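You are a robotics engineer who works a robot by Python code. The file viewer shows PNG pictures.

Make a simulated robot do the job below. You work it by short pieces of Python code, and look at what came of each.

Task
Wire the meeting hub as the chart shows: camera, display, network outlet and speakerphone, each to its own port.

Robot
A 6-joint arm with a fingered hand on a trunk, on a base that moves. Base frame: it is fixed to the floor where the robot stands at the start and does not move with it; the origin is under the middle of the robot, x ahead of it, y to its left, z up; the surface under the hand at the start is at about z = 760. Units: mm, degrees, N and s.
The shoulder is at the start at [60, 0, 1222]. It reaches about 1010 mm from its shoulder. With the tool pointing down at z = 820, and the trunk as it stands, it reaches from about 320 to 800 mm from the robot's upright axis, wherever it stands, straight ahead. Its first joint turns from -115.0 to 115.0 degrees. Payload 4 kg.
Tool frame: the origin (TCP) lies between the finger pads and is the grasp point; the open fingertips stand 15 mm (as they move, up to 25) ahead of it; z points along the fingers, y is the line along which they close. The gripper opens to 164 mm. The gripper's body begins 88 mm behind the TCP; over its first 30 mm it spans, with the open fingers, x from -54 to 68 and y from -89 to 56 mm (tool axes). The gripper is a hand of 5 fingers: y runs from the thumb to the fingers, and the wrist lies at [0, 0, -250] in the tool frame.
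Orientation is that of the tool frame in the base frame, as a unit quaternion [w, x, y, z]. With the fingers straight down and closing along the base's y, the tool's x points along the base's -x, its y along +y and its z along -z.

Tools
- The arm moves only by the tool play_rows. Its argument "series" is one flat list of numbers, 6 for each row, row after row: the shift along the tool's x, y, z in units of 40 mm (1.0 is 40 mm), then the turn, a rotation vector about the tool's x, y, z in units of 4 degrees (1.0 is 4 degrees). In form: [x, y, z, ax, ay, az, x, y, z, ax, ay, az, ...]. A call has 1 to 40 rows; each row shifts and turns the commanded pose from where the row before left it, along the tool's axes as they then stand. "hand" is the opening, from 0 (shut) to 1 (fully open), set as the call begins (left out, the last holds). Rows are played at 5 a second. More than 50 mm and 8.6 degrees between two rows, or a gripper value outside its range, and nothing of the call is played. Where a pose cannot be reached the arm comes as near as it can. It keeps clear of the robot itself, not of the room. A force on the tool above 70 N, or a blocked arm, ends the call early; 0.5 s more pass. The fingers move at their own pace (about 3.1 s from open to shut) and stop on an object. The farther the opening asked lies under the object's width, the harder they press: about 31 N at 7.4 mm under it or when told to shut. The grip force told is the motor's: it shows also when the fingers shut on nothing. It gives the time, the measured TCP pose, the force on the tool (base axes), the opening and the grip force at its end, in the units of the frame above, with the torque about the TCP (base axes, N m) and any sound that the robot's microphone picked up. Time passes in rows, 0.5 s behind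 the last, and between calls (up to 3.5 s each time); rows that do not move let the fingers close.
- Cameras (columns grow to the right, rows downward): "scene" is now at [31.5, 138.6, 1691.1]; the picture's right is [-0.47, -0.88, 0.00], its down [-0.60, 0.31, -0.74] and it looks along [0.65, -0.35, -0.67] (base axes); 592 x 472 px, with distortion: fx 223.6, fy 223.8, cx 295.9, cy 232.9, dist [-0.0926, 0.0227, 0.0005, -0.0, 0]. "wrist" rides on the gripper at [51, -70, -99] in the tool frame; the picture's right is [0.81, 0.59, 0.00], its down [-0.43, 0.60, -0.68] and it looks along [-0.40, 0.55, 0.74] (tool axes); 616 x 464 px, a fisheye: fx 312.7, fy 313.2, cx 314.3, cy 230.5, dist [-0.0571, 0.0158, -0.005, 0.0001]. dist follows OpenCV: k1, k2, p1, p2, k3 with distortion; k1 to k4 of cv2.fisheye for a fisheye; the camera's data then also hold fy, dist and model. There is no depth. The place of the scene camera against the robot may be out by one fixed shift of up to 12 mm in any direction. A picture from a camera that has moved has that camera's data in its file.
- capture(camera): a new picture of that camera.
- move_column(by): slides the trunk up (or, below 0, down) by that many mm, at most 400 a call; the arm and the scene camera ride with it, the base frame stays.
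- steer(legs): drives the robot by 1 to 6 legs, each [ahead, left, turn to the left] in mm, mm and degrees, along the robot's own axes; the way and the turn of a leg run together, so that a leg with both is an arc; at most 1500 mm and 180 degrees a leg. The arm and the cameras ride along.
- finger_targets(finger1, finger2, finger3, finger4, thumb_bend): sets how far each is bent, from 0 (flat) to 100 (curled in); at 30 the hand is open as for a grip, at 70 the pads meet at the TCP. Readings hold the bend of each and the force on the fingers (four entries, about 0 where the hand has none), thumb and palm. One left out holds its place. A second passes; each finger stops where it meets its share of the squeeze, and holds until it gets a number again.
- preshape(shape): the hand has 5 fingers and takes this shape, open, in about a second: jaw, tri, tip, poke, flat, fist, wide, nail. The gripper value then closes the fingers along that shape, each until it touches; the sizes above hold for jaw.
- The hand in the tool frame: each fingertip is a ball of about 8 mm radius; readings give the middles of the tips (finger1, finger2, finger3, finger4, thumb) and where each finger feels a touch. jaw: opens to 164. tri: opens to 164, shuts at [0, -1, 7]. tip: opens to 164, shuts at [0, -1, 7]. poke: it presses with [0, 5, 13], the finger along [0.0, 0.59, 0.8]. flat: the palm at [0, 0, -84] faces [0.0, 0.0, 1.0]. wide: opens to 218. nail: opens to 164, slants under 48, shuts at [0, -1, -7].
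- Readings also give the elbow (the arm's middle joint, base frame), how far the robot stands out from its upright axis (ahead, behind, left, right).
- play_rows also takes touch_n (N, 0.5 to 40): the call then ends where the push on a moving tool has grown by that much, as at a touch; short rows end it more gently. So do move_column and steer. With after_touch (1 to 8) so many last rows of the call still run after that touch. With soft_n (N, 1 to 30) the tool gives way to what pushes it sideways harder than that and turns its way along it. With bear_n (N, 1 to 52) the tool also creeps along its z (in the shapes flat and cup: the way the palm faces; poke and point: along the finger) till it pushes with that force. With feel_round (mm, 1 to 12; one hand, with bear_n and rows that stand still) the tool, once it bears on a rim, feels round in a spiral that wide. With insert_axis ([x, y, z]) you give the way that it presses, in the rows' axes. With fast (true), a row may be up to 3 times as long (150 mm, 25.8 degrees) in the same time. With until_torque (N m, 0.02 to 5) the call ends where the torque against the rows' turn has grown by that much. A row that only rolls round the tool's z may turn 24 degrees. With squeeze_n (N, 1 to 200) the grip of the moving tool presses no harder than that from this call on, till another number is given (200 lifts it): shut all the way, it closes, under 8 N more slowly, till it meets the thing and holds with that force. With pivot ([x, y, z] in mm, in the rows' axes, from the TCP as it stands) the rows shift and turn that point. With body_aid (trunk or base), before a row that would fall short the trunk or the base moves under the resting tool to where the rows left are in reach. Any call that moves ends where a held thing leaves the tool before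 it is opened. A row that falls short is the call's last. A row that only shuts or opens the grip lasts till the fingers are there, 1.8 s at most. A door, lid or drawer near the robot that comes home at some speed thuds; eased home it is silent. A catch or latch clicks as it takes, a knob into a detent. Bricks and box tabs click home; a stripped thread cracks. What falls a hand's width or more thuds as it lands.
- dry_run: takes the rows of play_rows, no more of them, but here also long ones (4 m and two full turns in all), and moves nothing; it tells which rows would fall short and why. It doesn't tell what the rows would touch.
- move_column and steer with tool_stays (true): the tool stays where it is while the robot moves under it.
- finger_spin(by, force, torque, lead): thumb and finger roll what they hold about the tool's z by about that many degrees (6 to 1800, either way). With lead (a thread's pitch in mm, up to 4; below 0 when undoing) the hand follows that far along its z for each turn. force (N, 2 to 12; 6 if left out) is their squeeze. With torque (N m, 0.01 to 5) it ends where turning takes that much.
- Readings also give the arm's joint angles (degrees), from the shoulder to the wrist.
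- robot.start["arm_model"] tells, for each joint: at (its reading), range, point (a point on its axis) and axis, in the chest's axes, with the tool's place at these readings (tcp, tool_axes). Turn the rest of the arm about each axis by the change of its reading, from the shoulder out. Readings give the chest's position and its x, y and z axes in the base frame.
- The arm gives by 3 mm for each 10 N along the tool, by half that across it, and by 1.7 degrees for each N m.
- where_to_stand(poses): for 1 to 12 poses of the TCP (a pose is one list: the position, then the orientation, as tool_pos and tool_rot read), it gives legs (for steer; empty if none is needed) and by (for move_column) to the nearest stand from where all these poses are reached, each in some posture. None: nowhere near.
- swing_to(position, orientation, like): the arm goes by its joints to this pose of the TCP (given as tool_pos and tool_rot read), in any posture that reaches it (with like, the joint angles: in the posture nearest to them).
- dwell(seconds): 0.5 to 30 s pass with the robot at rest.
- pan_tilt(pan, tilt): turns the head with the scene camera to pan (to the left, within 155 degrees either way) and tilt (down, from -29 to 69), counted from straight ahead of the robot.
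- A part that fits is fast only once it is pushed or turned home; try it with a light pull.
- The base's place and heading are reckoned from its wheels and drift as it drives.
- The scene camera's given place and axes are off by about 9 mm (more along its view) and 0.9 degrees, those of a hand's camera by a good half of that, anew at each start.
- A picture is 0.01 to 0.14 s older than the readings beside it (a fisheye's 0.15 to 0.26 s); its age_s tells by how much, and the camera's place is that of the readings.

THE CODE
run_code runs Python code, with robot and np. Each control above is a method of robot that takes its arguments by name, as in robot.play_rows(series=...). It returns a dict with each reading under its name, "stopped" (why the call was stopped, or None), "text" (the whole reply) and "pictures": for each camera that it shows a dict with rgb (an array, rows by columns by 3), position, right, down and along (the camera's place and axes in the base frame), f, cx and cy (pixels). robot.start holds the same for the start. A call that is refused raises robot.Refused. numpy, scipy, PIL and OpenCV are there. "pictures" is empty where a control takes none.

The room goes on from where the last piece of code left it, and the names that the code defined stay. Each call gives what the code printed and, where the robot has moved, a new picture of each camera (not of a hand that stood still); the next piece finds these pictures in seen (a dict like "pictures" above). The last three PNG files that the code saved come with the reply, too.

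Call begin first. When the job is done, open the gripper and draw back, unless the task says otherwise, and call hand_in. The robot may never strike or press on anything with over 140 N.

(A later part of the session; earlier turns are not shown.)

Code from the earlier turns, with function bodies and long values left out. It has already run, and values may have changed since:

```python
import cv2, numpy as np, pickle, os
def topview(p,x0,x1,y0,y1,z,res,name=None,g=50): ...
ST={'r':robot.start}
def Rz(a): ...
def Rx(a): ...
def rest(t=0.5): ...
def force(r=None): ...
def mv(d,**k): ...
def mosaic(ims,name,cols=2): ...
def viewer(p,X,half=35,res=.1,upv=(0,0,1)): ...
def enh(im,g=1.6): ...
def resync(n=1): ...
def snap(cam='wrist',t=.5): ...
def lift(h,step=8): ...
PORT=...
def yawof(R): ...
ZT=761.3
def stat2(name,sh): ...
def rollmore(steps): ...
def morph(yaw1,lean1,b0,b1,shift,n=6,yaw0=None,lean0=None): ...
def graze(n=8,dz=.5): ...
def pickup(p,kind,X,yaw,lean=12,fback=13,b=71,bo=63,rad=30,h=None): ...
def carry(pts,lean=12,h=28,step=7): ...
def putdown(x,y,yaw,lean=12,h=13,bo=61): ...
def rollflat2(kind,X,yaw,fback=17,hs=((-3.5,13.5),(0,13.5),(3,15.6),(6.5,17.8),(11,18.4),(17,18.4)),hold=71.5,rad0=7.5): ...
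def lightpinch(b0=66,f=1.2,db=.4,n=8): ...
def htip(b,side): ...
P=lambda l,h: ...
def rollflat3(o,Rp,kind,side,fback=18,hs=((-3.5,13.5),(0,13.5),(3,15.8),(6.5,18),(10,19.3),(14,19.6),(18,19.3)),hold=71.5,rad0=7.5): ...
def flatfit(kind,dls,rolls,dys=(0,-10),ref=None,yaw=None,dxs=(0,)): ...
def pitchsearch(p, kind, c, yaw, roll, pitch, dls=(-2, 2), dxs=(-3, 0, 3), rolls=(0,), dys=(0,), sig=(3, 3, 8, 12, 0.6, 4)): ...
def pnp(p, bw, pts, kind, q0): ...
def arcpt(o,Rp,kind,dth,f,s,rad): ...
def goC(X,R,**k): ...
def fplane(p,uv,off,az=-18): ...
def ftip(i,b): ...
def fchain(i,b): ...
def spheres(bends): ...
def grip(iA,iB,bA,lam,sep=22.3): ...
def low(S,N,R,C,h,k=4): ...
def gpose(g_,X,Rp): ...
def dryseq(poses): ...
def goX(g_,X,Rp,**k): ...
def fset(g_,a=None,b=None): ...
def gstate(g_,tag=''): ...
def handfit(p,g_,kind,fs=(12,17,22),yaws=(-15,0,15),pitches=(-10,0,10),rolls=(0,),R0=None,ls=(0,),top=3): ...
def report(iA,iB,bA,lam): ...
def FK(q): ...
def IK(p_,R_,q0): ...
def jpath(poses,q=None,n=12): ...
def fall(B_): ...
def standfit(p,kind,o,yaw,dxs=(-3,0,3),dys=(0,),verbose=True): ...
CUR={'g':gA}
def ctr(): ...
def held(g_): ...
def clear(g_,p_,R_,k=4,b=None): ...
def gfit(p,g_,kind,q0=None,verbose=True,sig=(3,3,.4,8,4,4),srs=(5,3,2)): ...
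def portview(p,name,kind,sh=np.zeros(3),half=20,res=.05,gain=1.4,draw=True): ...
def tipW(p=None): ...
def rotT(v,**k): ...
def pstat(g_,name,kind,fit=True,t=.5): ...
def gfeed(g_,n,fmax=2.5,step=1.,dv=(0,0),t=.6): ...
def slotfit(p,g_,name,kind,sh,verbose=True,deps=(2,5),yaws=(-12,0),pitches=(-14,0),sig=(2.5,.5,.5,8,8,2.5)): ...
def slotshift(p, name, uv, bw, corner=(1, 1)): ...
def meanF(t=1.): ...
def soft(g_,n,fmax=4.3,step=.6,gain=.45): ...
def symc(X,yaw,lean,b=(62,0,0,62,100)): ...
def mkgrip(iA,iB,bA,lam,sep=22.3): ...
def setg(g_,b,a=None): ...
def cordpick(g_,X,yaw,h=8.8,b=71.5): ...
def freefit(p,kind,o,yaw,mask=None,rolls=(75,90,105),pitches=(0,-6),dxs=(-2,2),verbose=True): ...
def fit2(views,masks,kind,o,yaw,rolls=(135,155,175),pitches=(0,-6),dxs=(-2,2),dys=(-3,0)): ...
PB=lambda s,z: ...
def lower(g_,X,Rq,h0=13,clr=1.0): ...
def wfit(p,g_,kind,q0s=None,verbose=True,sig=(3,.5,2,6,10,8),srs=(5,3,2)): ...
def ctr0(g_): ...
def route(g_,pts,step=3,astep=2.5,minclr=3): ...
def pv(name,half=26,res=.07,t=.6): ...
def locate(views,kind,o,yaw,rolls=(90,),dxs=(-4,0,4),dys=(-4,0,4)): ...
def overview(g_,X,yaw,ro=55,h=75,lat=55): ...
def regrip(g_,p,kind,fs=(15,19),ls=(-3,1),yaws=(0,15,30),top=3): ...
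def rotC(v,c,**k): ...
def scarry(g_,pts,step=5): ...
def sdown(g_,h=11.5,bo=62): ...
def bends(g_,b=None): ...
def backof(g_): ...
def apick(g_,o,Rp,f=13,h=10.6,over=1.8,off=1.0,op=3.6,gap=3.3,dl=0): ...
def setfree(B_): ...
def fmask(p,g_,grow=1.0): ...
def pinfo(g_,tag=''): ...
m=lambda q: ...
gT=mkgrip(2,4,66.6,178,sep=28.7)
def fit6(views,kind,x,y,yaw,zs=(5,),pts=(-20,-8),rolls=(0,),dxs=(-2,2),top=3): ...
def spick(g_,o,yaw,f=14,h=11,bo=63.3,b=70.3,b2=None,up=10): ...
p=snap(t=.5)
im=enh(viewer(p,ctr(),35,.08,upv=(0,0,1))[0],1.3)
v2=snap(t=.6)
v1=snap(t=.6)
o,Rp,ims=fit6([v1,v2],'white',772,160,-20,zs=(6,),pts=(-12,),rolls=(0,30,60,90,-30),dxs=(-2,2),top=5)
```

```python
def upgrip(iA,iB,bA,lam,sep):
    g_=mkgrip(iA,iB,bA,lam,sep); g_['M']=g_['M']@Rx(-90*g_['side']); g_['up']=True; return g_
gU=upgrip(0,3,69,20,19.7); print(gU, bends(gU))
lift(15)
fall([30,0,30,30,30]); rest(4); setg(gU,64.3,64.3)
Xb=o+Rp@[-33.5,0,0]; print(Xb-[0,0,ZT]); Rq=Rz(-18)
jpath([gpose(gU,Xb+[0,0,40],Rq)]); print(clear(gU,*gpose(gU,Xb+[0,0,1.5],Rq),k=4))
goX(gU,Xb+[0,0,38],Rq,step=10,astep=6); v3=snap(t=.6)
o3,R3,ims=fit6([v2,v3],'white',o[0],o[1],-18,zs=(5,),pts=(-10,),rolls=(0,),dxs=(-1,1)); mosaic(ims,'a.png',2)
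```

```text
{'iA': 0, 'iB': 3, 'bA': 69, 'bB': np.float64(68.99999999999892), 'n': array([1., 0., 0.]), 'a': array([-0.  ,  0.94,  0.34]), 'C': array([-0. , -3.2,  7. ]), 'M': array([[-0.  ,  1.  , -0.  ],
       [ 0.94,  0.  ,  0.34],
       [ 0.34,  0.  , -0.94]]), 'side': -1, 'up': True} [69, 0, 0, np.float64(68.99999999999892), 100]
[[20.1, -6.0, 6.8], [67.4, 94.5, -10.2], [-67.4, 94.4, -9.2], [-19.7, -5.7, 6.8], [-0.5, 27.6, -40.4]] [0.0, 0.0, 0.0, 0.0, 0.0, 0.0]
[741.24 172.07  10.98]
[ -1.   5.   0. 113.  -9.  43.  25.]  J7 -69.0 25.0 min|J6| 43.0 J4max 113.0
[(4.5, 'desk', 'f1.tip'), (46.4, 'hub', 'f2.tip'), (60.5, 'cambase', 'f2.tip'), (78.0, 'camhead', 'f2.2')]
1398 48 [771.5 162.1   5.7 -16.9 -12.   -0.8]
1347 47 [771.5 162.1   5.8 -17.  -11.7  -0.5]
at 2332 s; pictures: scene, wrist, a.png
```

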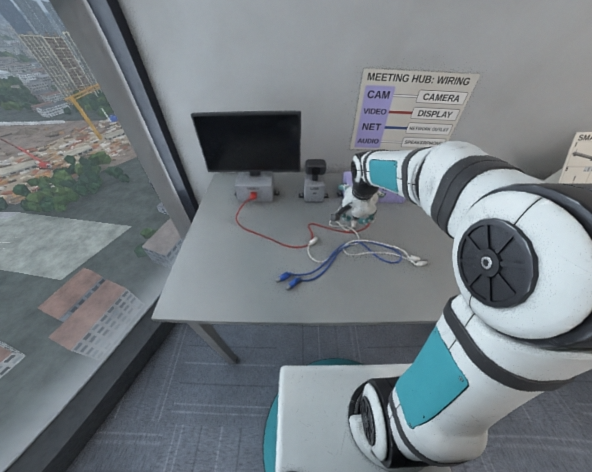

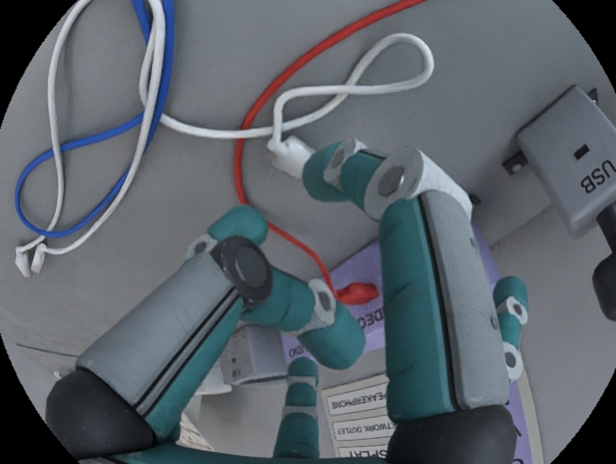

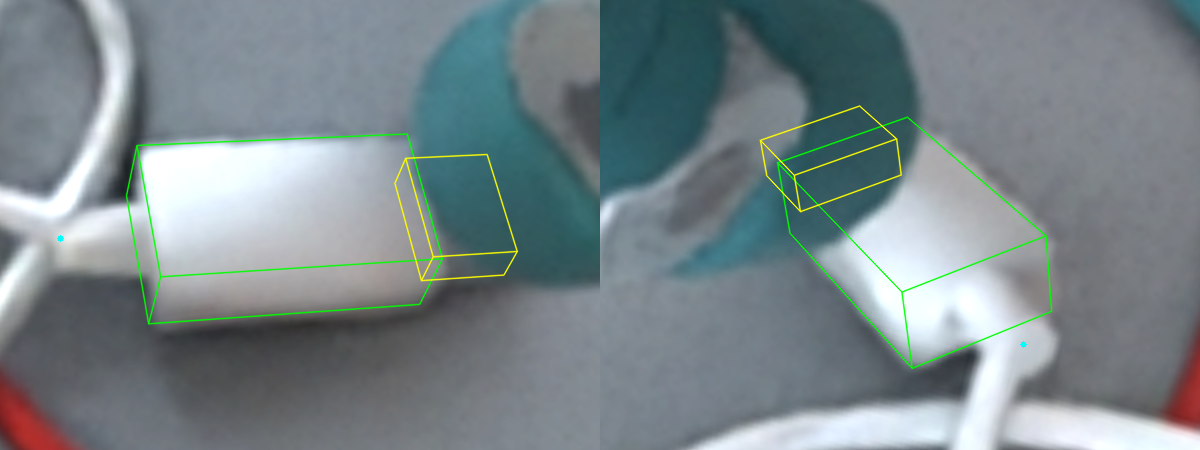

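```python
def upick(g_,X,Rq,bo,b,up=6,h0=30):
    X=np.array(X,float); h=X[2]-ZT; X0=X*[1,1,0]+[0,0,ZT]; CUR['g']=g_
    print(clear(g_,*gpose(g_,X,Rq),k=3))
    fset(g_,bo,bo); goX(g_,X0+[0,0,h0+4],Rq,step=8,astep=4); hs=[]
    for z in (h0+4,h0-2):
        mv([0,0,-6],step=3,show=False); rest(.5); hs.append(ctr0(g_)-X0-[0,0,z-6])
    print('err',np.mean(hs,0).round(1))
    mv(np.array([0,0,h-(h0-8)])-np.mean(hs,0)*.8,step=2,show=False); rest(.5); gstate(g_,'down')
    if force()[2]>1.2: mv([0,0,.8],step=1,show=False); rest(.5); gstate(g_,'up')
    fset(g_,b,b); rest(.7); gstate(g_,'shut')
    if up: mv([0,0,up],step=2,show=False); rest(.5); gstate(g_,'lift')
o=(o+o3)/2; Xb=o+R3@[-16.5,0,0]; print(Xb-[0,0,ZT])
upick(gU,[Xb[0],Xb[1],ZT+8.6],Rz(-17.5),63.3,67.6,up=7)
```

```text
[756.63 166.69   8.88]
[(0.6, 'desk', 'f1.tip'), (33.1, 'hub', 'f2.tip'), (57.2, 'cambase', 'f2.tip')]
err [-0.4  1.1 -0.3]
down A [19.8 -9.   6.5] B [-21.6  -7.2   6.1] sep 41.4 n [ 1.   -0.04  0.01] ff [1.0, 0.1, 0.0, 1.4, 0.1] h [7.8 8.7] F [-0.4  0.3  2.9] touch [17.0, -12.6, 14.5] [-17.9, -10.8, 14.9]
up A [21.3 -3.6  8.1] B [-21.1  -7.9   7.2] sep 42.6 n [0.99 0.1  0.02] ff [0.5, 0.0, 0.0, 1.7, 0.0] h [9.1 8.3] F [-0.9  0.1  2.4] touch [19.3, -7.9, 16.9] [-18.6, -11.1, 15.8]
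shut A [13.1  1.3  8.2] B [-14.7  -5.8   7.9] sep 28.7 n [0.97 0.25 0.01] ff [3.1, 0.0, 0.0, 4.2, 0.1] h [10.6  8.4] F [-0.5 -0.   1.6] touch [7.0, -0.6, 7.8] [-9.9, -5.0, 10.8]
t 2342.8 pos [756.3 165.9 780. ] dcmd [0. 0. 0.] [0. 0. 0.] F [-0.7  1.1  0.6] w 44.3 J [  0  10   0 113  -9  38  24] STOP: stopped in row 2: the held thing left the tool; the commanded pose is now the measured one []
lift A [16.4 -9.6  8.7] B [-9.9  1.5  6.9] sep 28.6 n [ 0.92 -0.39  0.06] ff [0.8, 0.0, 0.0, 0.7, 0.0] h [11.9 17.3] F [-0.1  0.3  0.4] touch [11.2, -7.2, 9.3] [-4.2, -1.4, 7.6]
at 2345 s; pictures: scene, wrist
```

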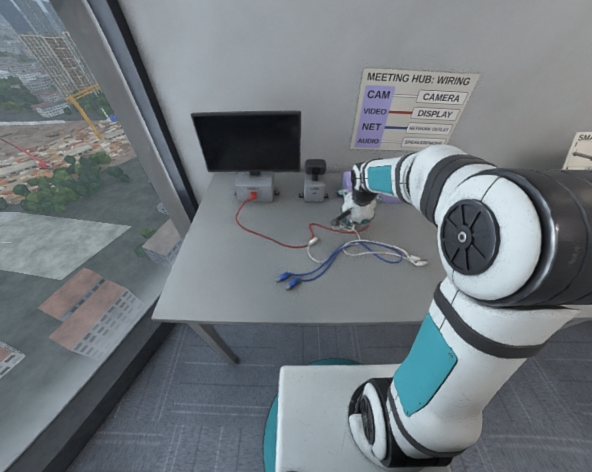

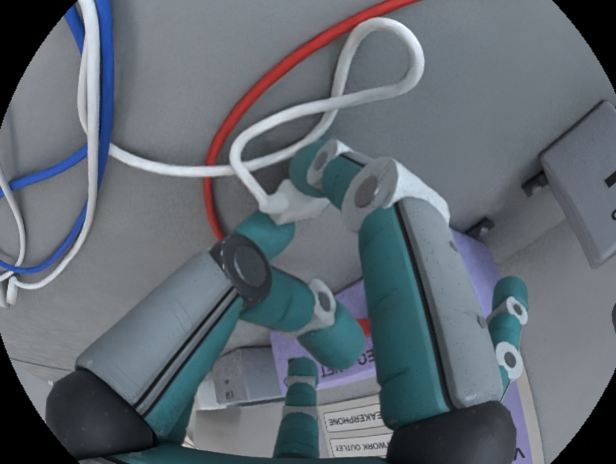

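```python
fset(gU,62,62); rest(.7); lift(12,step=3); lift(35); v2=snap(t=.6)
goX(gU,[745,130,ZT+66],Rz(-18),step=10,astep=5); v1=snap(t=.6)
topview(v1,680,840,90,290,ZT+5,.25,'a.png',20);topview(v2,680,840,90,290,ZT+5,.25,'b.png',20);
```

```text
at 2351 s; pictures: scene, wrist, a.png, b.png
```

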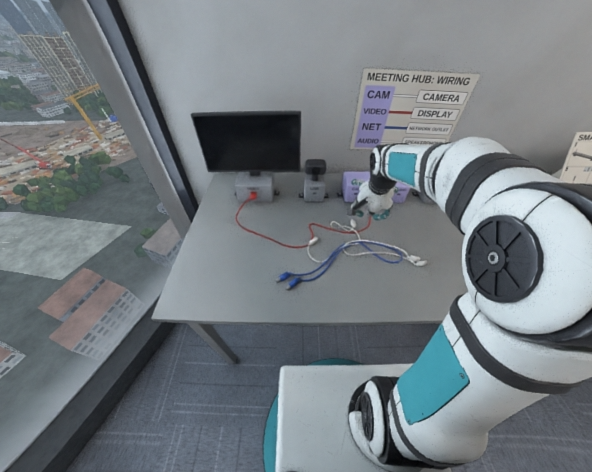

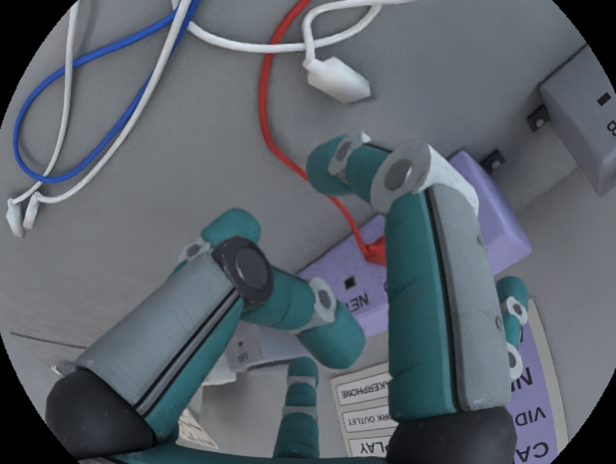

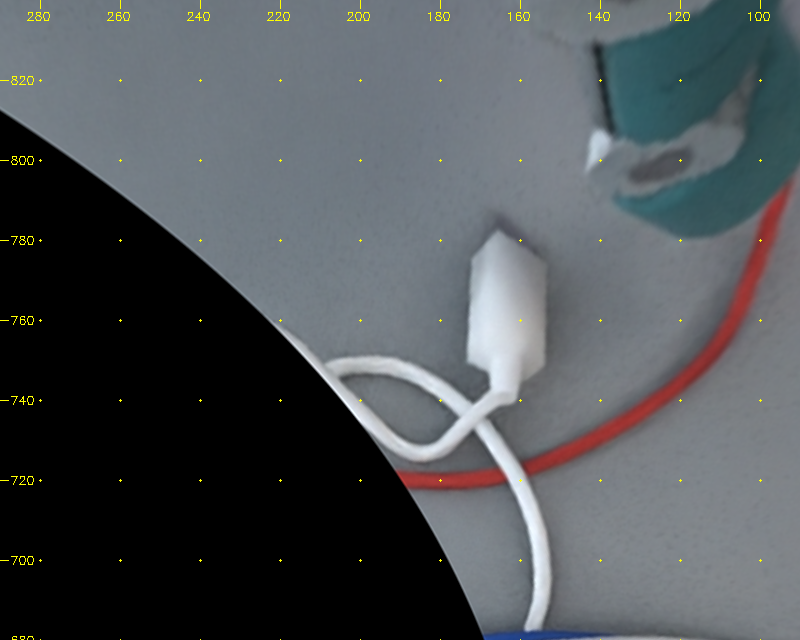

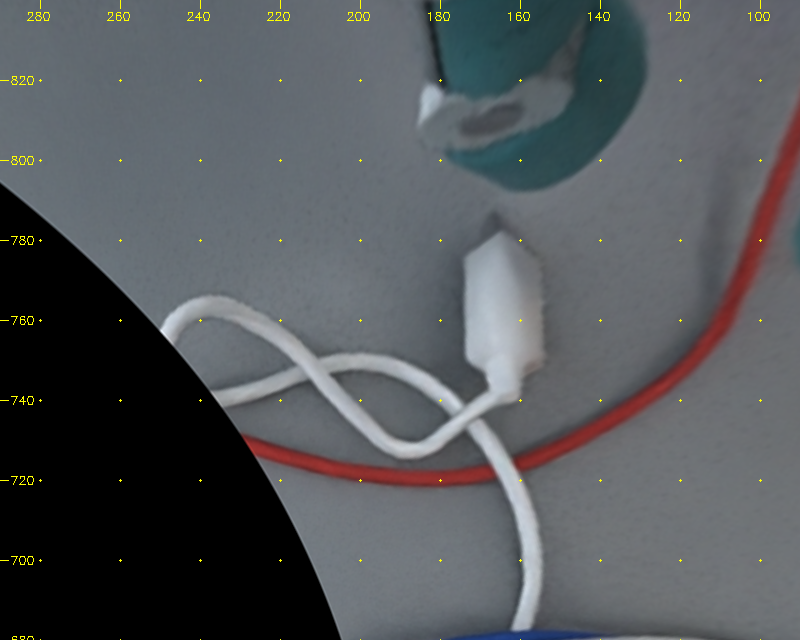

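```python
o,Rp,ims=fit6([v1,v2],'white',772,163,0,zs=(7,),pts=(-8,),rolls=(45,65,-45,-65),dxs=(-2,2),top=5)
mosaic(ims,'a.png',2); print((o+Rp@[-14,0,0]-[0,0,ZT]).round(1))
```

```text
487 27 [767.6 165.6  10.5  -0.1  -4.8  66. ]
451 17 [772.5 165.3   8.    1.3  -0.9 -61.5]
395 19 [771.2 166.3  10.4  -5.2 -11.1  26.9]
264 14 [770.9 164.5   9.7   0.1   1.   38.5]
252 12 [767.  165.5   9.2  -5.3 -12.8 -59.2]
[753.6 165.6  11.6]
at 2351 s; pictures: a.png
```

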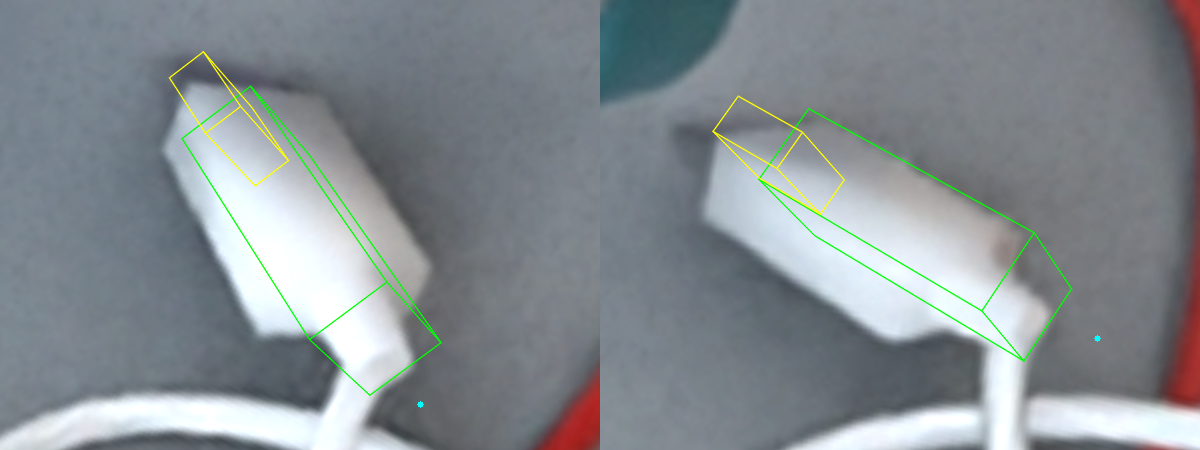

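```python
o,Rp,ims=fit6([v1,v2],'white',776,163.5,0,zs=(7,),pts=(-10,),rolls=(25,40,55,-25,-40,-55),dxs=(-2,1),top=5)
mosaic(ims,'a.png',2); print((o+Rp@[-14,0,0]-[0,0,ZT]).round(1))
```

```text
692 33 [777.2 161.5   4.   -4.5  -9.7  41.2]
561 22 [772.6 165.5   8.7  -5.6 -11.7  25.2]
485 22 [771.4 166.2  10.3  -5.2 -11.1  26.6]
395 19 [771.3 166.3  10.3  -5.2 -11.1  26.7]
394 19 [771.3 166.3  10.3  -5.1 -11.   26.7]
[763.4 162.6   6.4]
at 2351 s; pictures: a.png
```

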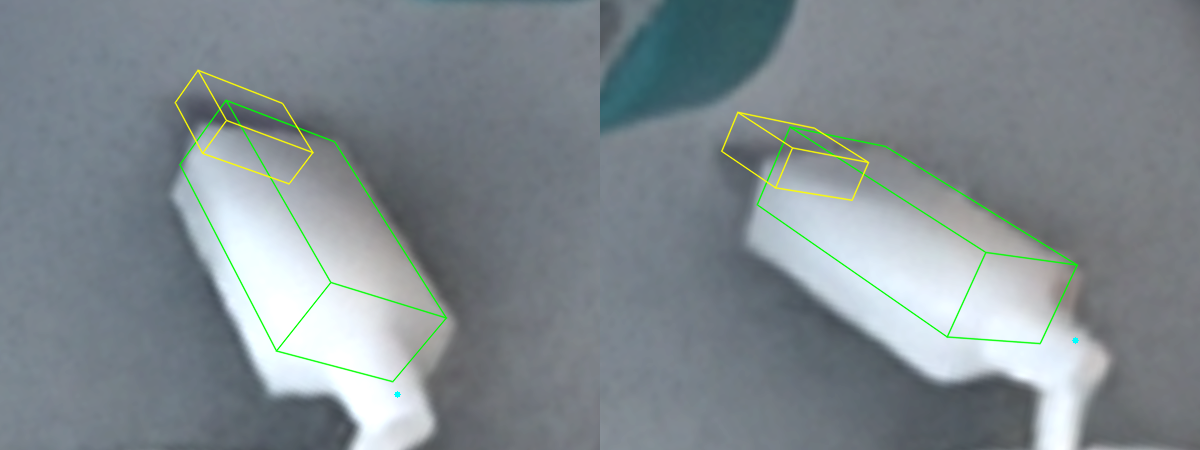

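```python
upick(gU,[761,164.5,ZT+12],Rz(-1),63.0,69.5,up=6); p=snap(t=.5)
```

```text
[(4.0, 'desk', 'f1.tip'), (29.4, 'hub', 'f3.tip'), (42.0, 'cambase', 'f2.tip')]
err [0.3 2.  0.6]
down A [22.6 -6.8  6.5] B [-20.3  -6.8   6.8] sep 42.9 n [ 1.    0.   -0.01] ff [0.0, 0.1, 0.0, 0.0, 0.0] h [10.7 10.4] F [ 0.3 -0.4  0.2] touch None None
shut A [12.  -2.   9.1] B [-13.5  -4.4  10.3] sep 25.6 n [ 0.99  0.09 -0.05] ff [5.8, 0.0, 0.0, 5.2, 0.1] h [12.6 10.7] F [-0.8 -0.1  4.1] touch [6.4, -3.0, 9.2] [-9.3, -4.0, 14.4]
lift A [10.  -3.   8.8] B [-10.3  -4.4  10. ] sep 20.4 n [ 1.    0.07 -0.06] ff [3.7, 0.0, 0.1, 3.4, 0.1] h [15.3 13.7] F [-0.   0.2 -0.1] touch [4.2, -4.8, 9.4] [-5.5, -4.3, 10.7]
at 2362 s; pictures: scene, wrist
```

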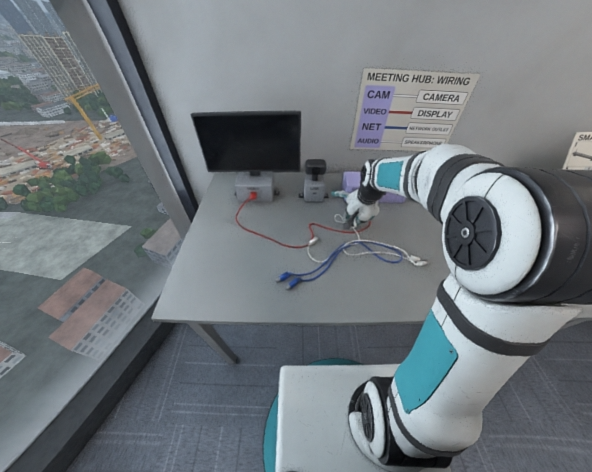

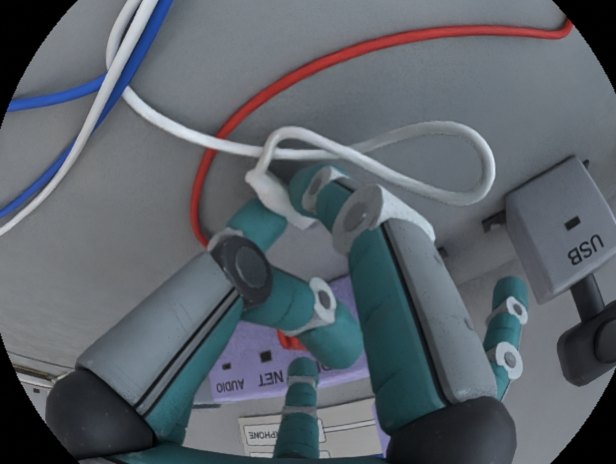

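```python
def uroute(g_,pts,step=4,astep=4,minclr=2):
    for X,R_ in pts:
        X=np.array(X,float)+[0,0,ZT]; c=clear(g_,*gpose(g_,X,R_),k=2)
        if c[0][0]<minclr: print('TOO CLOSE',X,c); return False
        goX(g_,X,R_,step=step,astep=astep); rest(.5); r=ST['r']
        print(np.round(X-[0,0,ZT]),c[0],'ff',r['finger forces'][g_['iA']],r['finger forces'][g_['iB']],'F',force().round(1),'J',np.round(r['joint angles']))
        if not held(g_): print('LOST'); return False
    return True
jpath([gpose(gU,[760,160,ZT+40],Rz(-45)),gpose(gU,[785,140,ZT+16],Rz(-90))])
ok_=uroute(gU,[([758,162,40],Rz(-5)),([762,155,40],Rz(-45)),([778,145,35],Rz(-80)),([788,135,18],Rz(-88))]); p=snap(t=.5)
```

```text
[ -4.  12.   0. 106. -20.  50.  60.]  J7 3.0 60.0 min|J6| 39.0 J4max 112.0
[ -4.  27.   0.  89. -22.  67. 103.]  J7 64.0 103.0 min|J6| 51.0 J4max 105.0
[758. 162.  40.] (32.0, 'desk', 'f1.tip') ff 3.7 3.4 F [-0.3  0.1 -0.4] J [  2.   8.   0. 111.  -1.  41.   4.]
[762. 155.  40.] (7.8, 'hub', 'f2.tip') ff 3.7 3.3 F [-0.1 -0.1 -0.4] J [ -3.  12.   0. 106. -20.  50.  60.]
[778. 145.  35.] (15.1, 'hub', 'f2.tip') ff 3.2 3.2 F [-0.1  0.1 -0.2] J [ -4.  22.   0.  94. -22.  64.  94.]
[788. 135.  18.] (10.0, 'desk', 'f1.tip') ff 3.4 3.4 F [ 0.4 -0.1  0.4] J [ -3.  26.   0.  90. -22.  66. 100.]
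at 2373 s; pictures: scene, wrist
```

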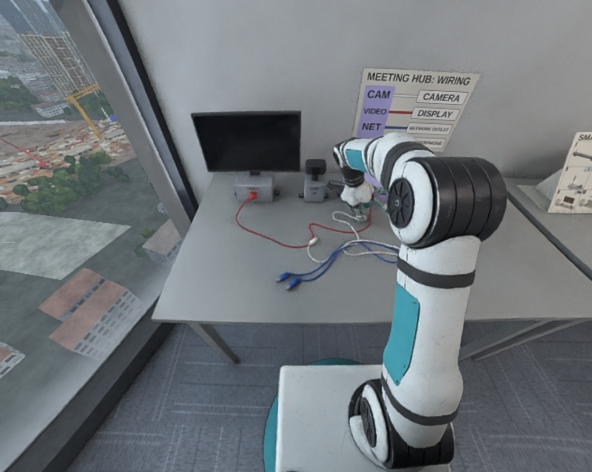

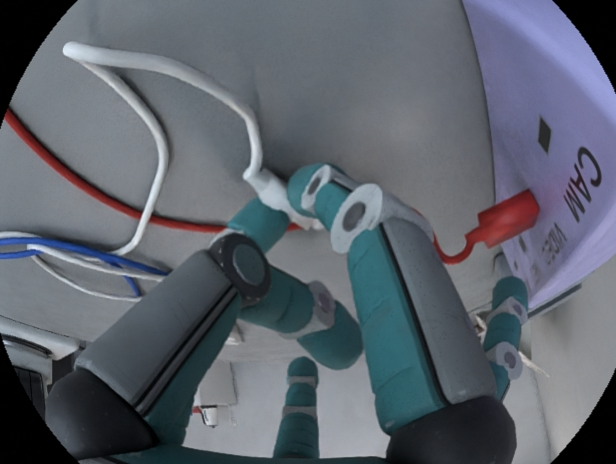

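```python
mv([0,0,-6.5],step=1.5,touch_n=2.0,show=False); rest(.5); gstate(gU,'set')
fset(gU,63,63); rest(.7); lift(14,step=3); lift(30); v2=snap(t=.6)
goX(gU,[750,135,ZT+66],Rz(-75),step=10,astep=5); v1=snap(t=.6)
topview(v1,680,860,80,290,ZT+5,.25,'a.png',20);topview(v2,680,860,80,290,ZT+5,.25,'b.png',20);
```

```text
t 2374.1 pos [788.3 137.2 785.2] dcmd [0. 0. 0.] [0. 0. 0.] F [-0.7  0.3  1.6] w 43.7 J [ -3  26   0  90 -22  66 101] STOP: stopped in row 4: the force on the tool changed by as much as was asked; the commanded pose now lies on the row's line, as far along as the tool got []
set A [ 9.9 -3.   8.1] B [-9.6 -2.3  9. ] sep 19.5 n [ 1.   -0.04 -0.05] ff [4.2, 0.1, 0.1, 3.7, 0.0] h [15.4 14.7] F [ 0.2 -0.2  1.1] touch [4.5, -3.0, 11.2] [-5.7, -4.2, 10.9]
at 2381 s; pictures: scene, wrist, a.png, b.png
```

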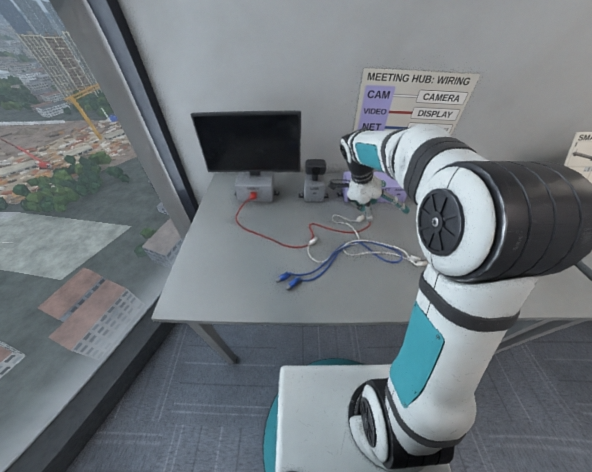

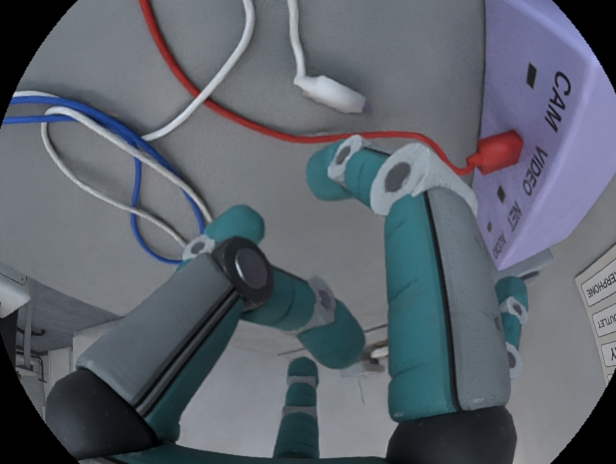

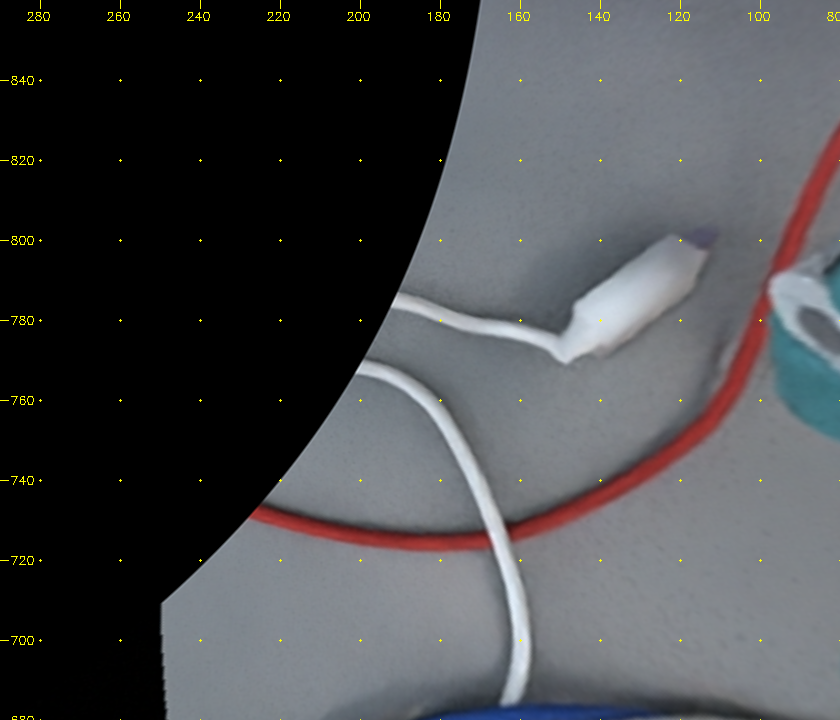

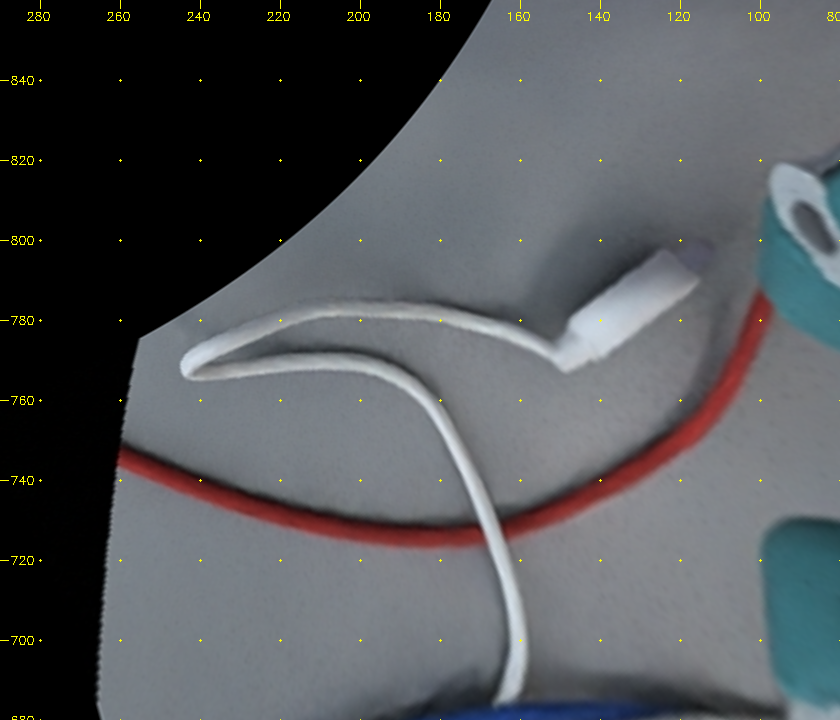

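```python
o,Rp,ims=fit6([v1,v2],'white',792,122,-52,zs=(7.5,),pts=(0,),rolls=(75,90,105),dxs=(-2,2),top=4)
mosaic(ims,'a.png',2); print((o+Rp@[-31.5,0,0]-[0,0,ZT]).round(1))
for pair in ((0,2),(4,1)):
  for lam in (10,20,30):
    g_=mkgrip(pair[0],pair[1],75.6,lam,sep=19.7); X=o+Rp@[-31.5,0,0]; X[2]=ZT+9.5
    print(pair,lam,g_['side'],round(g_['bB'],1),g_['n'].round(2),'pick',clear(g_,*gpose(g_,X,Rz(yawof(Rp))@Rx(90*g_['side'])),k=3),'\n   port',clear(g_,*gpose(g_,PORT['CAM']+[-31.5,0,0],Rx(-5)),k=3))
```

```text
231 11 [794.  123.4  10.7 -50.6   4.4  86.4]
227 11 [794.2 123.6  11.  -50.    5.   85.8]
177 9 [792.8 124.2   9.7 -46.   11.1  79.6]
166 9 [793.2 122.3  11.9 -52.5   1.7 120.1]
[774.1 147.7   8.3]
(0, 2) 10 1 64.8 [ 0.51 -0.76 -0.4 ] pick [(-7.1, 'desk', 'f5.tip'), (26.0, 'hub', 'f4.tip'), (129.0, 'cambase', 'f3.1')] 
   port [(7.3, 'desk', 'f3.1'), (14.8, 'hub', 'f4.tip'), (15.1, 'cambase', 'body')]
(0, 2) 20 1 64.8 [ 0.51 -0.76 -0.4 ] pick [(0.5, 'desk', 'f1.2'), (32.2, 'hub', 'f4.tip'), (128.8, 'cambase', 'f3.1')] 
   port [(7.6, 'desk', 'f3.1'), (14.7, 'cambase', 'f4.0'), (23.0, 'hub', 'f3.tip')]
(0, 2) 30 1 64.8 [ 0.51 -0.76 -0.4 ] pick [(-1.5, 'desk', 'f1.2'), (41.1, 'hub', 'f4.tip'), (129.1, 'cambase', 'f3.1')] 
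   port [(8.0, 'desk', 'f3.1'), (10.2, 'cambase', 'f4.1'), (23.0, 'hub', 'f3.tip')]
(4, 1) 10 1 64.8 [-0.57 -0.72 -0.4 ] pick [(-7.1, 'desk', 'f4.tip'), (26.0, 'hub', 'f3.tip'), (129.0, 'cambase', 'f2.1')] 
   port [(7.3, 'desk', 'f2.1'), (14.8, 'hub', 'f3.tip'), (16.0, 'cambase', 'f3.0')]
(4, 1) 20 1 64.8 [-0.57 -0.72 -0.4 ] pick [(0.5, 'desk', 'f5.2'), (32.2, 'hub', 'f3.tip'), (128.8, 'cambase', 'f2.1')] 
   port [(7.6, 'desk', 'f2.1'), (14.7, 'cambase', 'f3.0'), (23.0, 'hub', 'f2.tip')]
(4, 1) 30 1 64.8 [-0.57 -0.72 -0.4 ] pick [(-1.5, 'desk', 'f5.2'), (41.1, 'hub', 'f3.tip'), (129.1, 'cambase', 'f2.1')] 
   port [(8.0, 'desk', 'f2.1'), (10.2, 'cambase', 'f3.1'), (23.0, 'hub', 'f2.tip')]
at 2381 s; pictures: a.png
```

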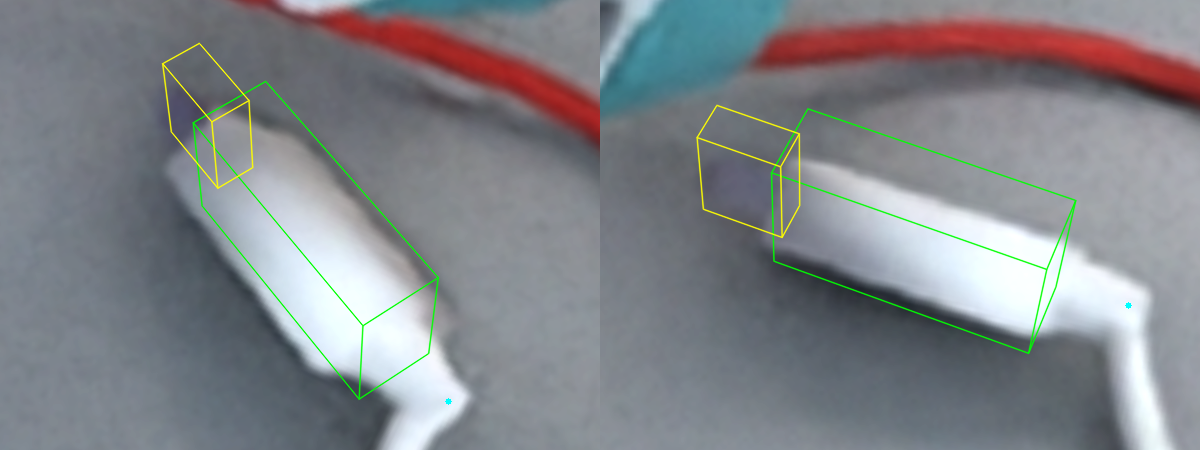

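```python
o,Rp,ims=fit6([v1,v2],'white',793,123,-52,zs=(8,),pts=(0,),rolls=(115,125,135,145),dxs=(-2,2),top=4)
mosaic(ims,'a.png',2); print((o+Rp@[-31.5,0,0]-[0,0,ZT]).round(1), v1['position'],v2['position'])
```

```text
1232 43 [793.4 122.6  11.8 -52.9   0.8 139.3]
1222 42 [793.4 122.8  12.1 -53.1   0.6 138.1]
1222 42 [793.4 122.8  12.1 -53.2   0.5 138.3]
1210 42 [793.4 122.9  12.3 -53.1   0.9 137.6]
[774.4 147.7  11.3] [779.86 233.04 900.76] [837.85 224.56 894.35]
at 2381 s; pictures: a.png
```

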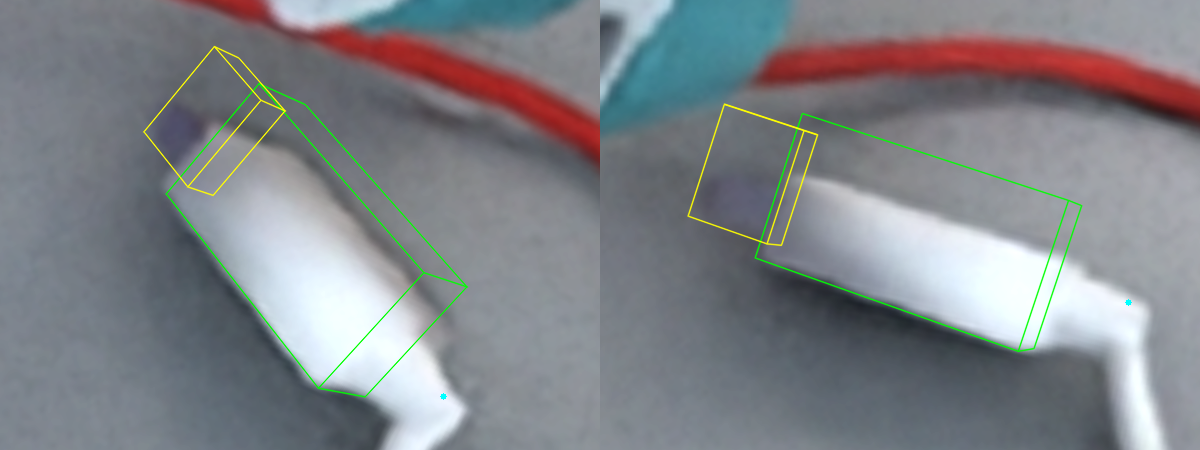

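```python
o,Rp,ims=fit6([v1,v2],'white',793,123,-52,zs=(8,),pts=(0,),rolls=(40,50,60),dxs=(-2,2),top=4)
mosaic(ims,'a.png',2); print((o+Rp@[-31.5,0,0]-[0,0,ZT]).round(1))
```

```text
2924 101 [793.7 123.8   8.9 -53.5   0.1  48.4]
2913 100 [794.1 124.    9.5 -53.8  -0.3  48.9]
2895 100 [793.7 123.8   8.9 -53.6   0.   48.4]
2839 98 [793.6 124.1   9.1 -53.8  -0.5  48.6]
[775.  149.1   8.9]
at 2381 s; pictures: a.png
```

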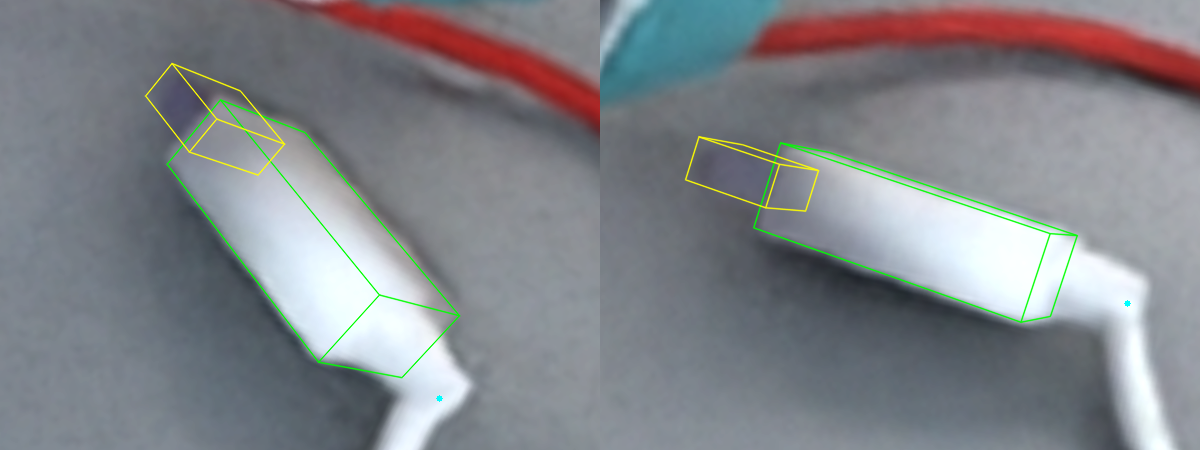

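```python
Xb=o+Rp@[-33.3,0,0]; yw=yawof(Rp)
upick(gU,[Xb[0],Xb[1],ZT+10.6],Rz(yw),64.0,70.8,up=7); p=snap(t=.5)
mosaic([enh(viewer(p,ctr()+Rz(yw)@[12,0,0],35,.08,upv=(0,0,1))[0],1.3)],'a.png',1)
```

```text
[(-5.2, 'hub', 'f2.tip'), (2.6, 'desk', 'f1.tip'), (99.0, 'cambase', 'f1.0')]
err [-2.2  0.8  1.8]
down A [19.2 -6.9  6.1] B [-19.6  -5.9   7.4] sep 38.8 n [ 1.   -0.03 -0.03] ff [0.0, 26.1, 0.0, 0.1, 0.1] h [19.3 16.2] F [-12.3  -1.   15.8] touch None None
up A [19.2 -6.9  6.1] B [-19.6  -5.9   7.4] sep 38.8 n [ 1.   -0.03 -0.03] ff [0.0, 26.1, 0.0, 0.0, 0.0] h [18.8 15.6] F [-14.3  -1.   15.8] touch None None
shut A [ 7.3 -1.6  6.7] B [-8.8 -2.7  7.1] sep 16.1 n [ 1.    0.07 -0.02] ff [0.0, 27.7, 0.1, 0.1, 0.0] h [19.8 18. ] F [-13.8  -0.8  16. ] touch None None
lift A [ 7.3 -1.6  6.7] B [-8.8 -2.7  7.1] sep 16.1 n [ 1.    0.07 -0.02] ff [0.0, 23.9, 0.1, 0.0, 0.1] h [23.7 22.3] F [-13.7   1.9   9.7] touch None None
at 2395 s; pictures: scene, wrist, a.png
```

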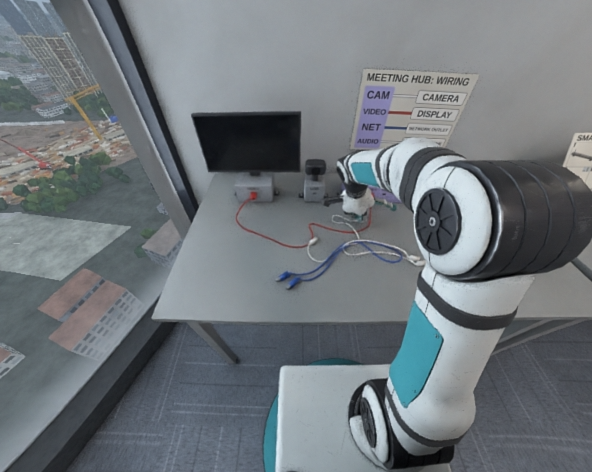

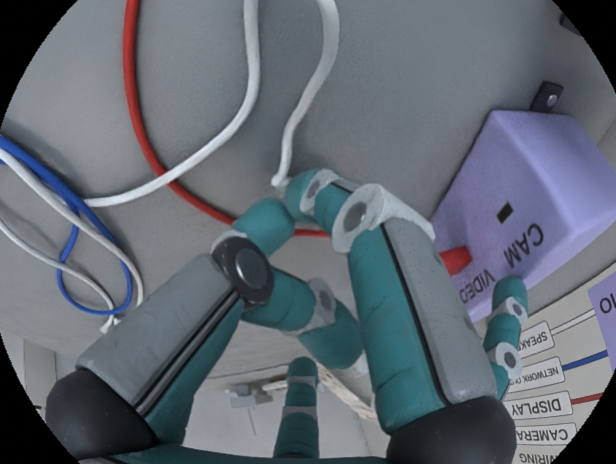

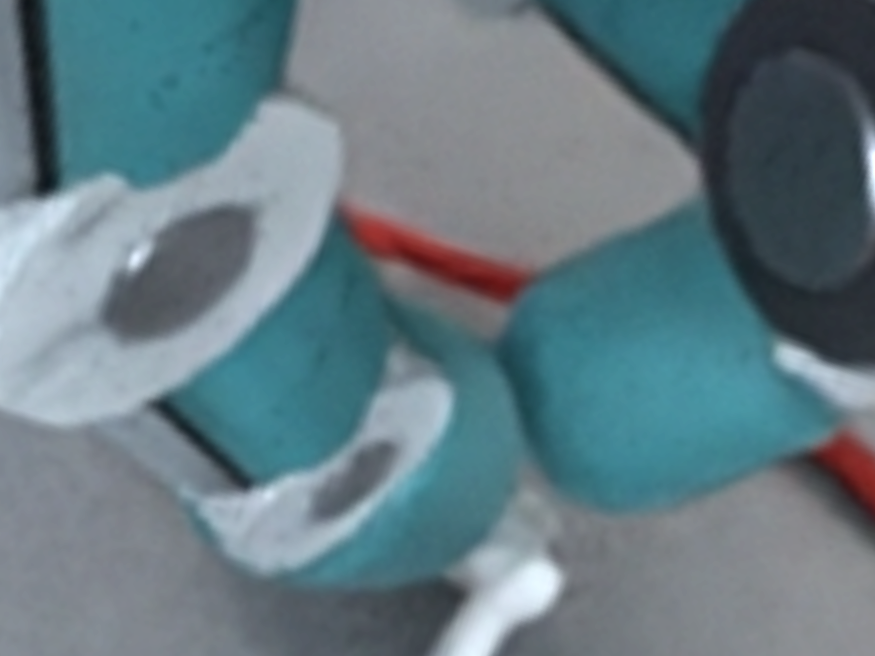

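```python
mv([-10,0,12],step=4,show=False); rest(.5); print(force(),ST['r']['finger forces']); lift(20); fset(gU,64,64); rest(.5); resync()
def upick(g_,X,Rq,bo,b,up=6,h0=30):
    X=np.array(X,float); h=X[2]-ZT; X0=X*[1,1,0]+[0,0,ZT]; CUR['g']=g_
    c=clear(g_,*gpose(g_,X,Rq),k=3); print(c)
    assert all(k[0]>(-2 if k[1]=='desk' else 5) for k in c),'too close'
    fset(g_,bo,bo); goX(g_,X0+[0,0,h0+4],Rq,step=8,astep=4); hs=[]
    for z in (h0+4,h0-2):
        mv([0,0,-6],step=3,show=False); rest(.5); hs.append(ctr0(g_)-X0-[0,0,z-6]); assert np.linalg.norm(force())<3,'contact'
    print('err',np.mean(hs,0).round(1))
    mv(np.array([0,0,h-(h0-8)])-np.mean(hs,0)*.8,step=2,touch_n=4,show=False); rest(.5); gstate(g_,'down')
    if force()[2]>1.2: mv([0,0,1.2],step=1,show=False); rest(.5); gstate(g_,'up')
    fset(g_,b,b); rest(.5); gstate(g_,'shut')
    if up: mv([0,0,up],step=2,show=False); rest(.5); gstate(g_,'lift')
v1=snap(t=.6); print(force(),ST['r']['finger forces'])
o2,R2,ims=fit6([v1],'white',o[0],o[1],-53.5,zs=(8.9,),pts=(0,),rolls=(48,),dxs=(-1,1),top=2); mosaic(ims,'a.png',1)
for lam in (20,25,30,35,40):
    g_=upgrip(0,3,69,lam,19.7); print(lam,clear(g_,*gpose(g_,[Xb[0],Xb[1],ZT+10.6],Rz(yw)),k=3))
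```

```text
[-0.09  0.06 -0.01] [0.0, 0.0, 0.0, 0.0, 0.0, 0.0]
[-0.1  -0.07  0.02] [0.0, 0.0, 0.1, 0.1, 0.0, 0.1]
460 17 [793.4 125.   12.1 -55.    2.5  50.2]
460 17 [793.5 124.5  11.7 -54.9   2.8  50.2]
20 [(-5.2, 'hub', 'f2.tip'), (2.6, 'desk', 'f1.tip'), (99.0, 'cambase', 'f1.0')]
25 [(-2.4, 'hub', 'f2.tip'), (2.6, 'desk', 'f1.tip'), (99.8, 'cambase', 'f1.0')]
30 [(0.8, 'hub', 'f2.tip'), (2.6, 'desk', 'f1.tip'), (101.0, 'cambase', 'f1.0')]
35 [(2.6, 'desk', 'f1.tip'), (4.4, 'hub', 'f2.tip'), (102.6, 'cambase', 'f1.0')]
40 [(2.6, 'desk', 'f1.tip'), (9.8, 'hub', 'f2.tip'), (103.7, 'camhead', 'f2.1')]
at 2400 s; pictures: scene, wrist, a.png
```

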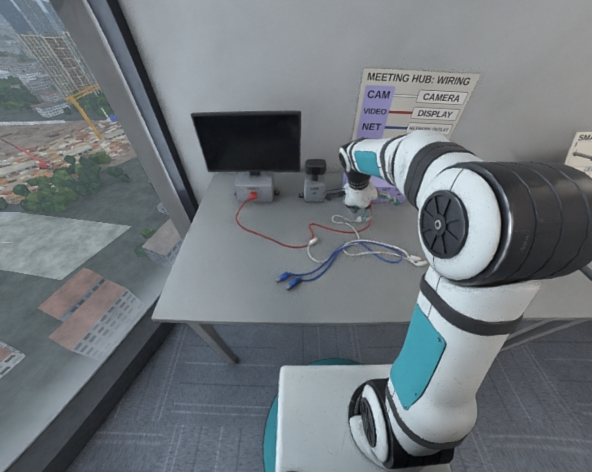

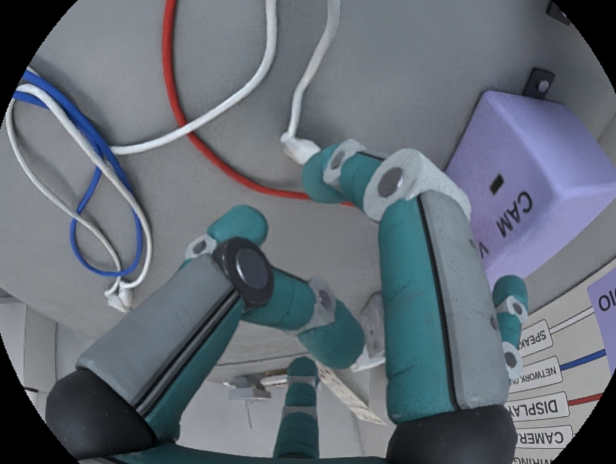

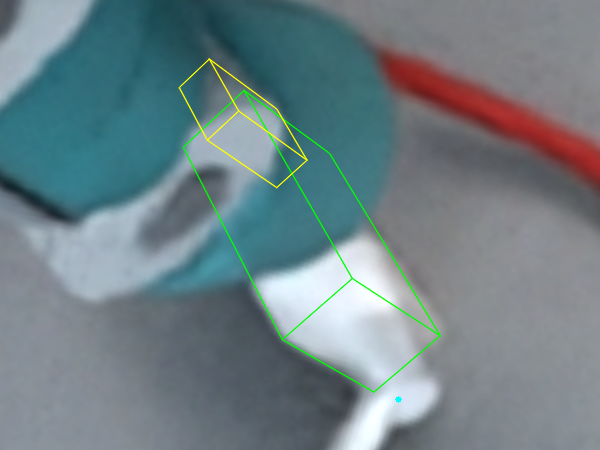

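```python
gU=upgrip(0,3,69,40,19.7); CUR['g']=gU
print(clear(gU,*gpose(gU,[Xb[0],Xb[1],ZT+10.6],Rz(yw)),k=4))
for X,R_ in (([790,146,ZT+60],Rz(-10)@Rx(-48)),(PORT['CAM']+[-44,0,0],Rx(-48)),(PORT['CAM']+[-34,0,0],Rx(-48))): print(clear(gU,*gpose(gU,X,R_),k=4))
jpath([gpose(gU,[Xb[0],Xb[1],ZT+10.6],Rz(yw)),gpose(gU,[780,146,ZT+60],Rz(-25)@Rx(-25)),gpose(gU,[790,146,ZT+60],Rz(0)@Rx(-48)),gpose(gU,PORT['CAM']+[-34,0,0],Rx(-48))])
```

```text
[(2.6, 'desk', 'f1.tip'), (9.8, 'hub', 'f2.tip'), (103.7, 'camhead', 'f2.1'), (104.3, 'cambase', 'f1.0')]
[(24.9, 'cambase', 'f2.2'), (25.5, 'desk', 'cam'), (50.9, 'camhead', 'f2.2'), (55.8, 'neck', 'f2.tip')]
[(5.5, 'cambase', 'f2.2'), (8.8, 'desk', 'cam'), (33.8, 'neck', 'f2.2'), (35.5, 'hub', 'f1.tip')]
[(4.7, 'cambase', 'f2.1'), (8.8, 'desk', 'cam'), (25.5, 'hub', 'f1.tip'), (30.1, 'neck', 'f2.2')]
[-11.  16.   0. 113. -54.  46. 102.]  J7 70.0 102.0 min|J6| 46.0 J4max 113.0
[-13.  12.   0. 113. -59.  49.  66.]  J7 66.0 99.0 min|J6| 47.0 J4max 113.0
[-14.  11.   0. 122. -87.  45.  62.]  J7 62.0 66.0 min|J6| 45.0 J4max 122.0
[-12.  20.   0. 112. -87.  44.  61.]  J7 61.0 62.0 min|J6| 44.0 J4max 121.0
at 2400 s; pictures: none, as the robot has not moved
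```

```python
Xb=o+Rp@[-33.8,0,0]
upick(gU,[Xb[0],Xb[1],ZT+10.8],Rz(yw),64.0,70.8,up=7); p=snap(t=.5)
mosaic([enh(viewer(p,ctr()+Rz(yw)@[12,0,0],35,.08,upv=(0,0,1))[0],1.3)],'a.png',1)
```

```text
[(2.8, 'desk', 'f1.tip'), (10.2, 'hub', 'f2.tip'), (103.6, 'camhead', 'f2.1')]
err [-0.2  0.6 -0.5]
down A [19.4 -6.1  6.4] B [-19.2  -7.7   5.9] sep 38.6 n [1.   0.04 0.01] ff [0.1, 0.0, 0.1, 0.1, 0.1] h [10.1  9.4] F [0.2 0.1 0.2] touch None None
shut A [ 1.9 -1.3  3.8] B [-11.8  -5.4   7.2] sep 14.7 n [ 0.93  0.28 -0.23] ff [4.0, 0.0, 0.0, 3.1, 0.0] h [15.3 10.1] F [ 0.2 -0.1  0.2] touch [-1.1, -4.6, 12.1] [-6.3, -4.5, 9.4]
lift A [ 1.9 -1.3  3.8] B [-11.8  -5.4   7.2] sep 14.7 n [ 0.93  0.28 -0.23] ff [4.0, 0.0, 0.0, 3.2, 0.0] h [22.1 16.9] F [ 0.4 -0.   0.2] touch [-1.6, -3.6, 12.0] [-7.4, -5.0, 10.9]
at 2411 s; pictures: scene, wrist, a.png
```

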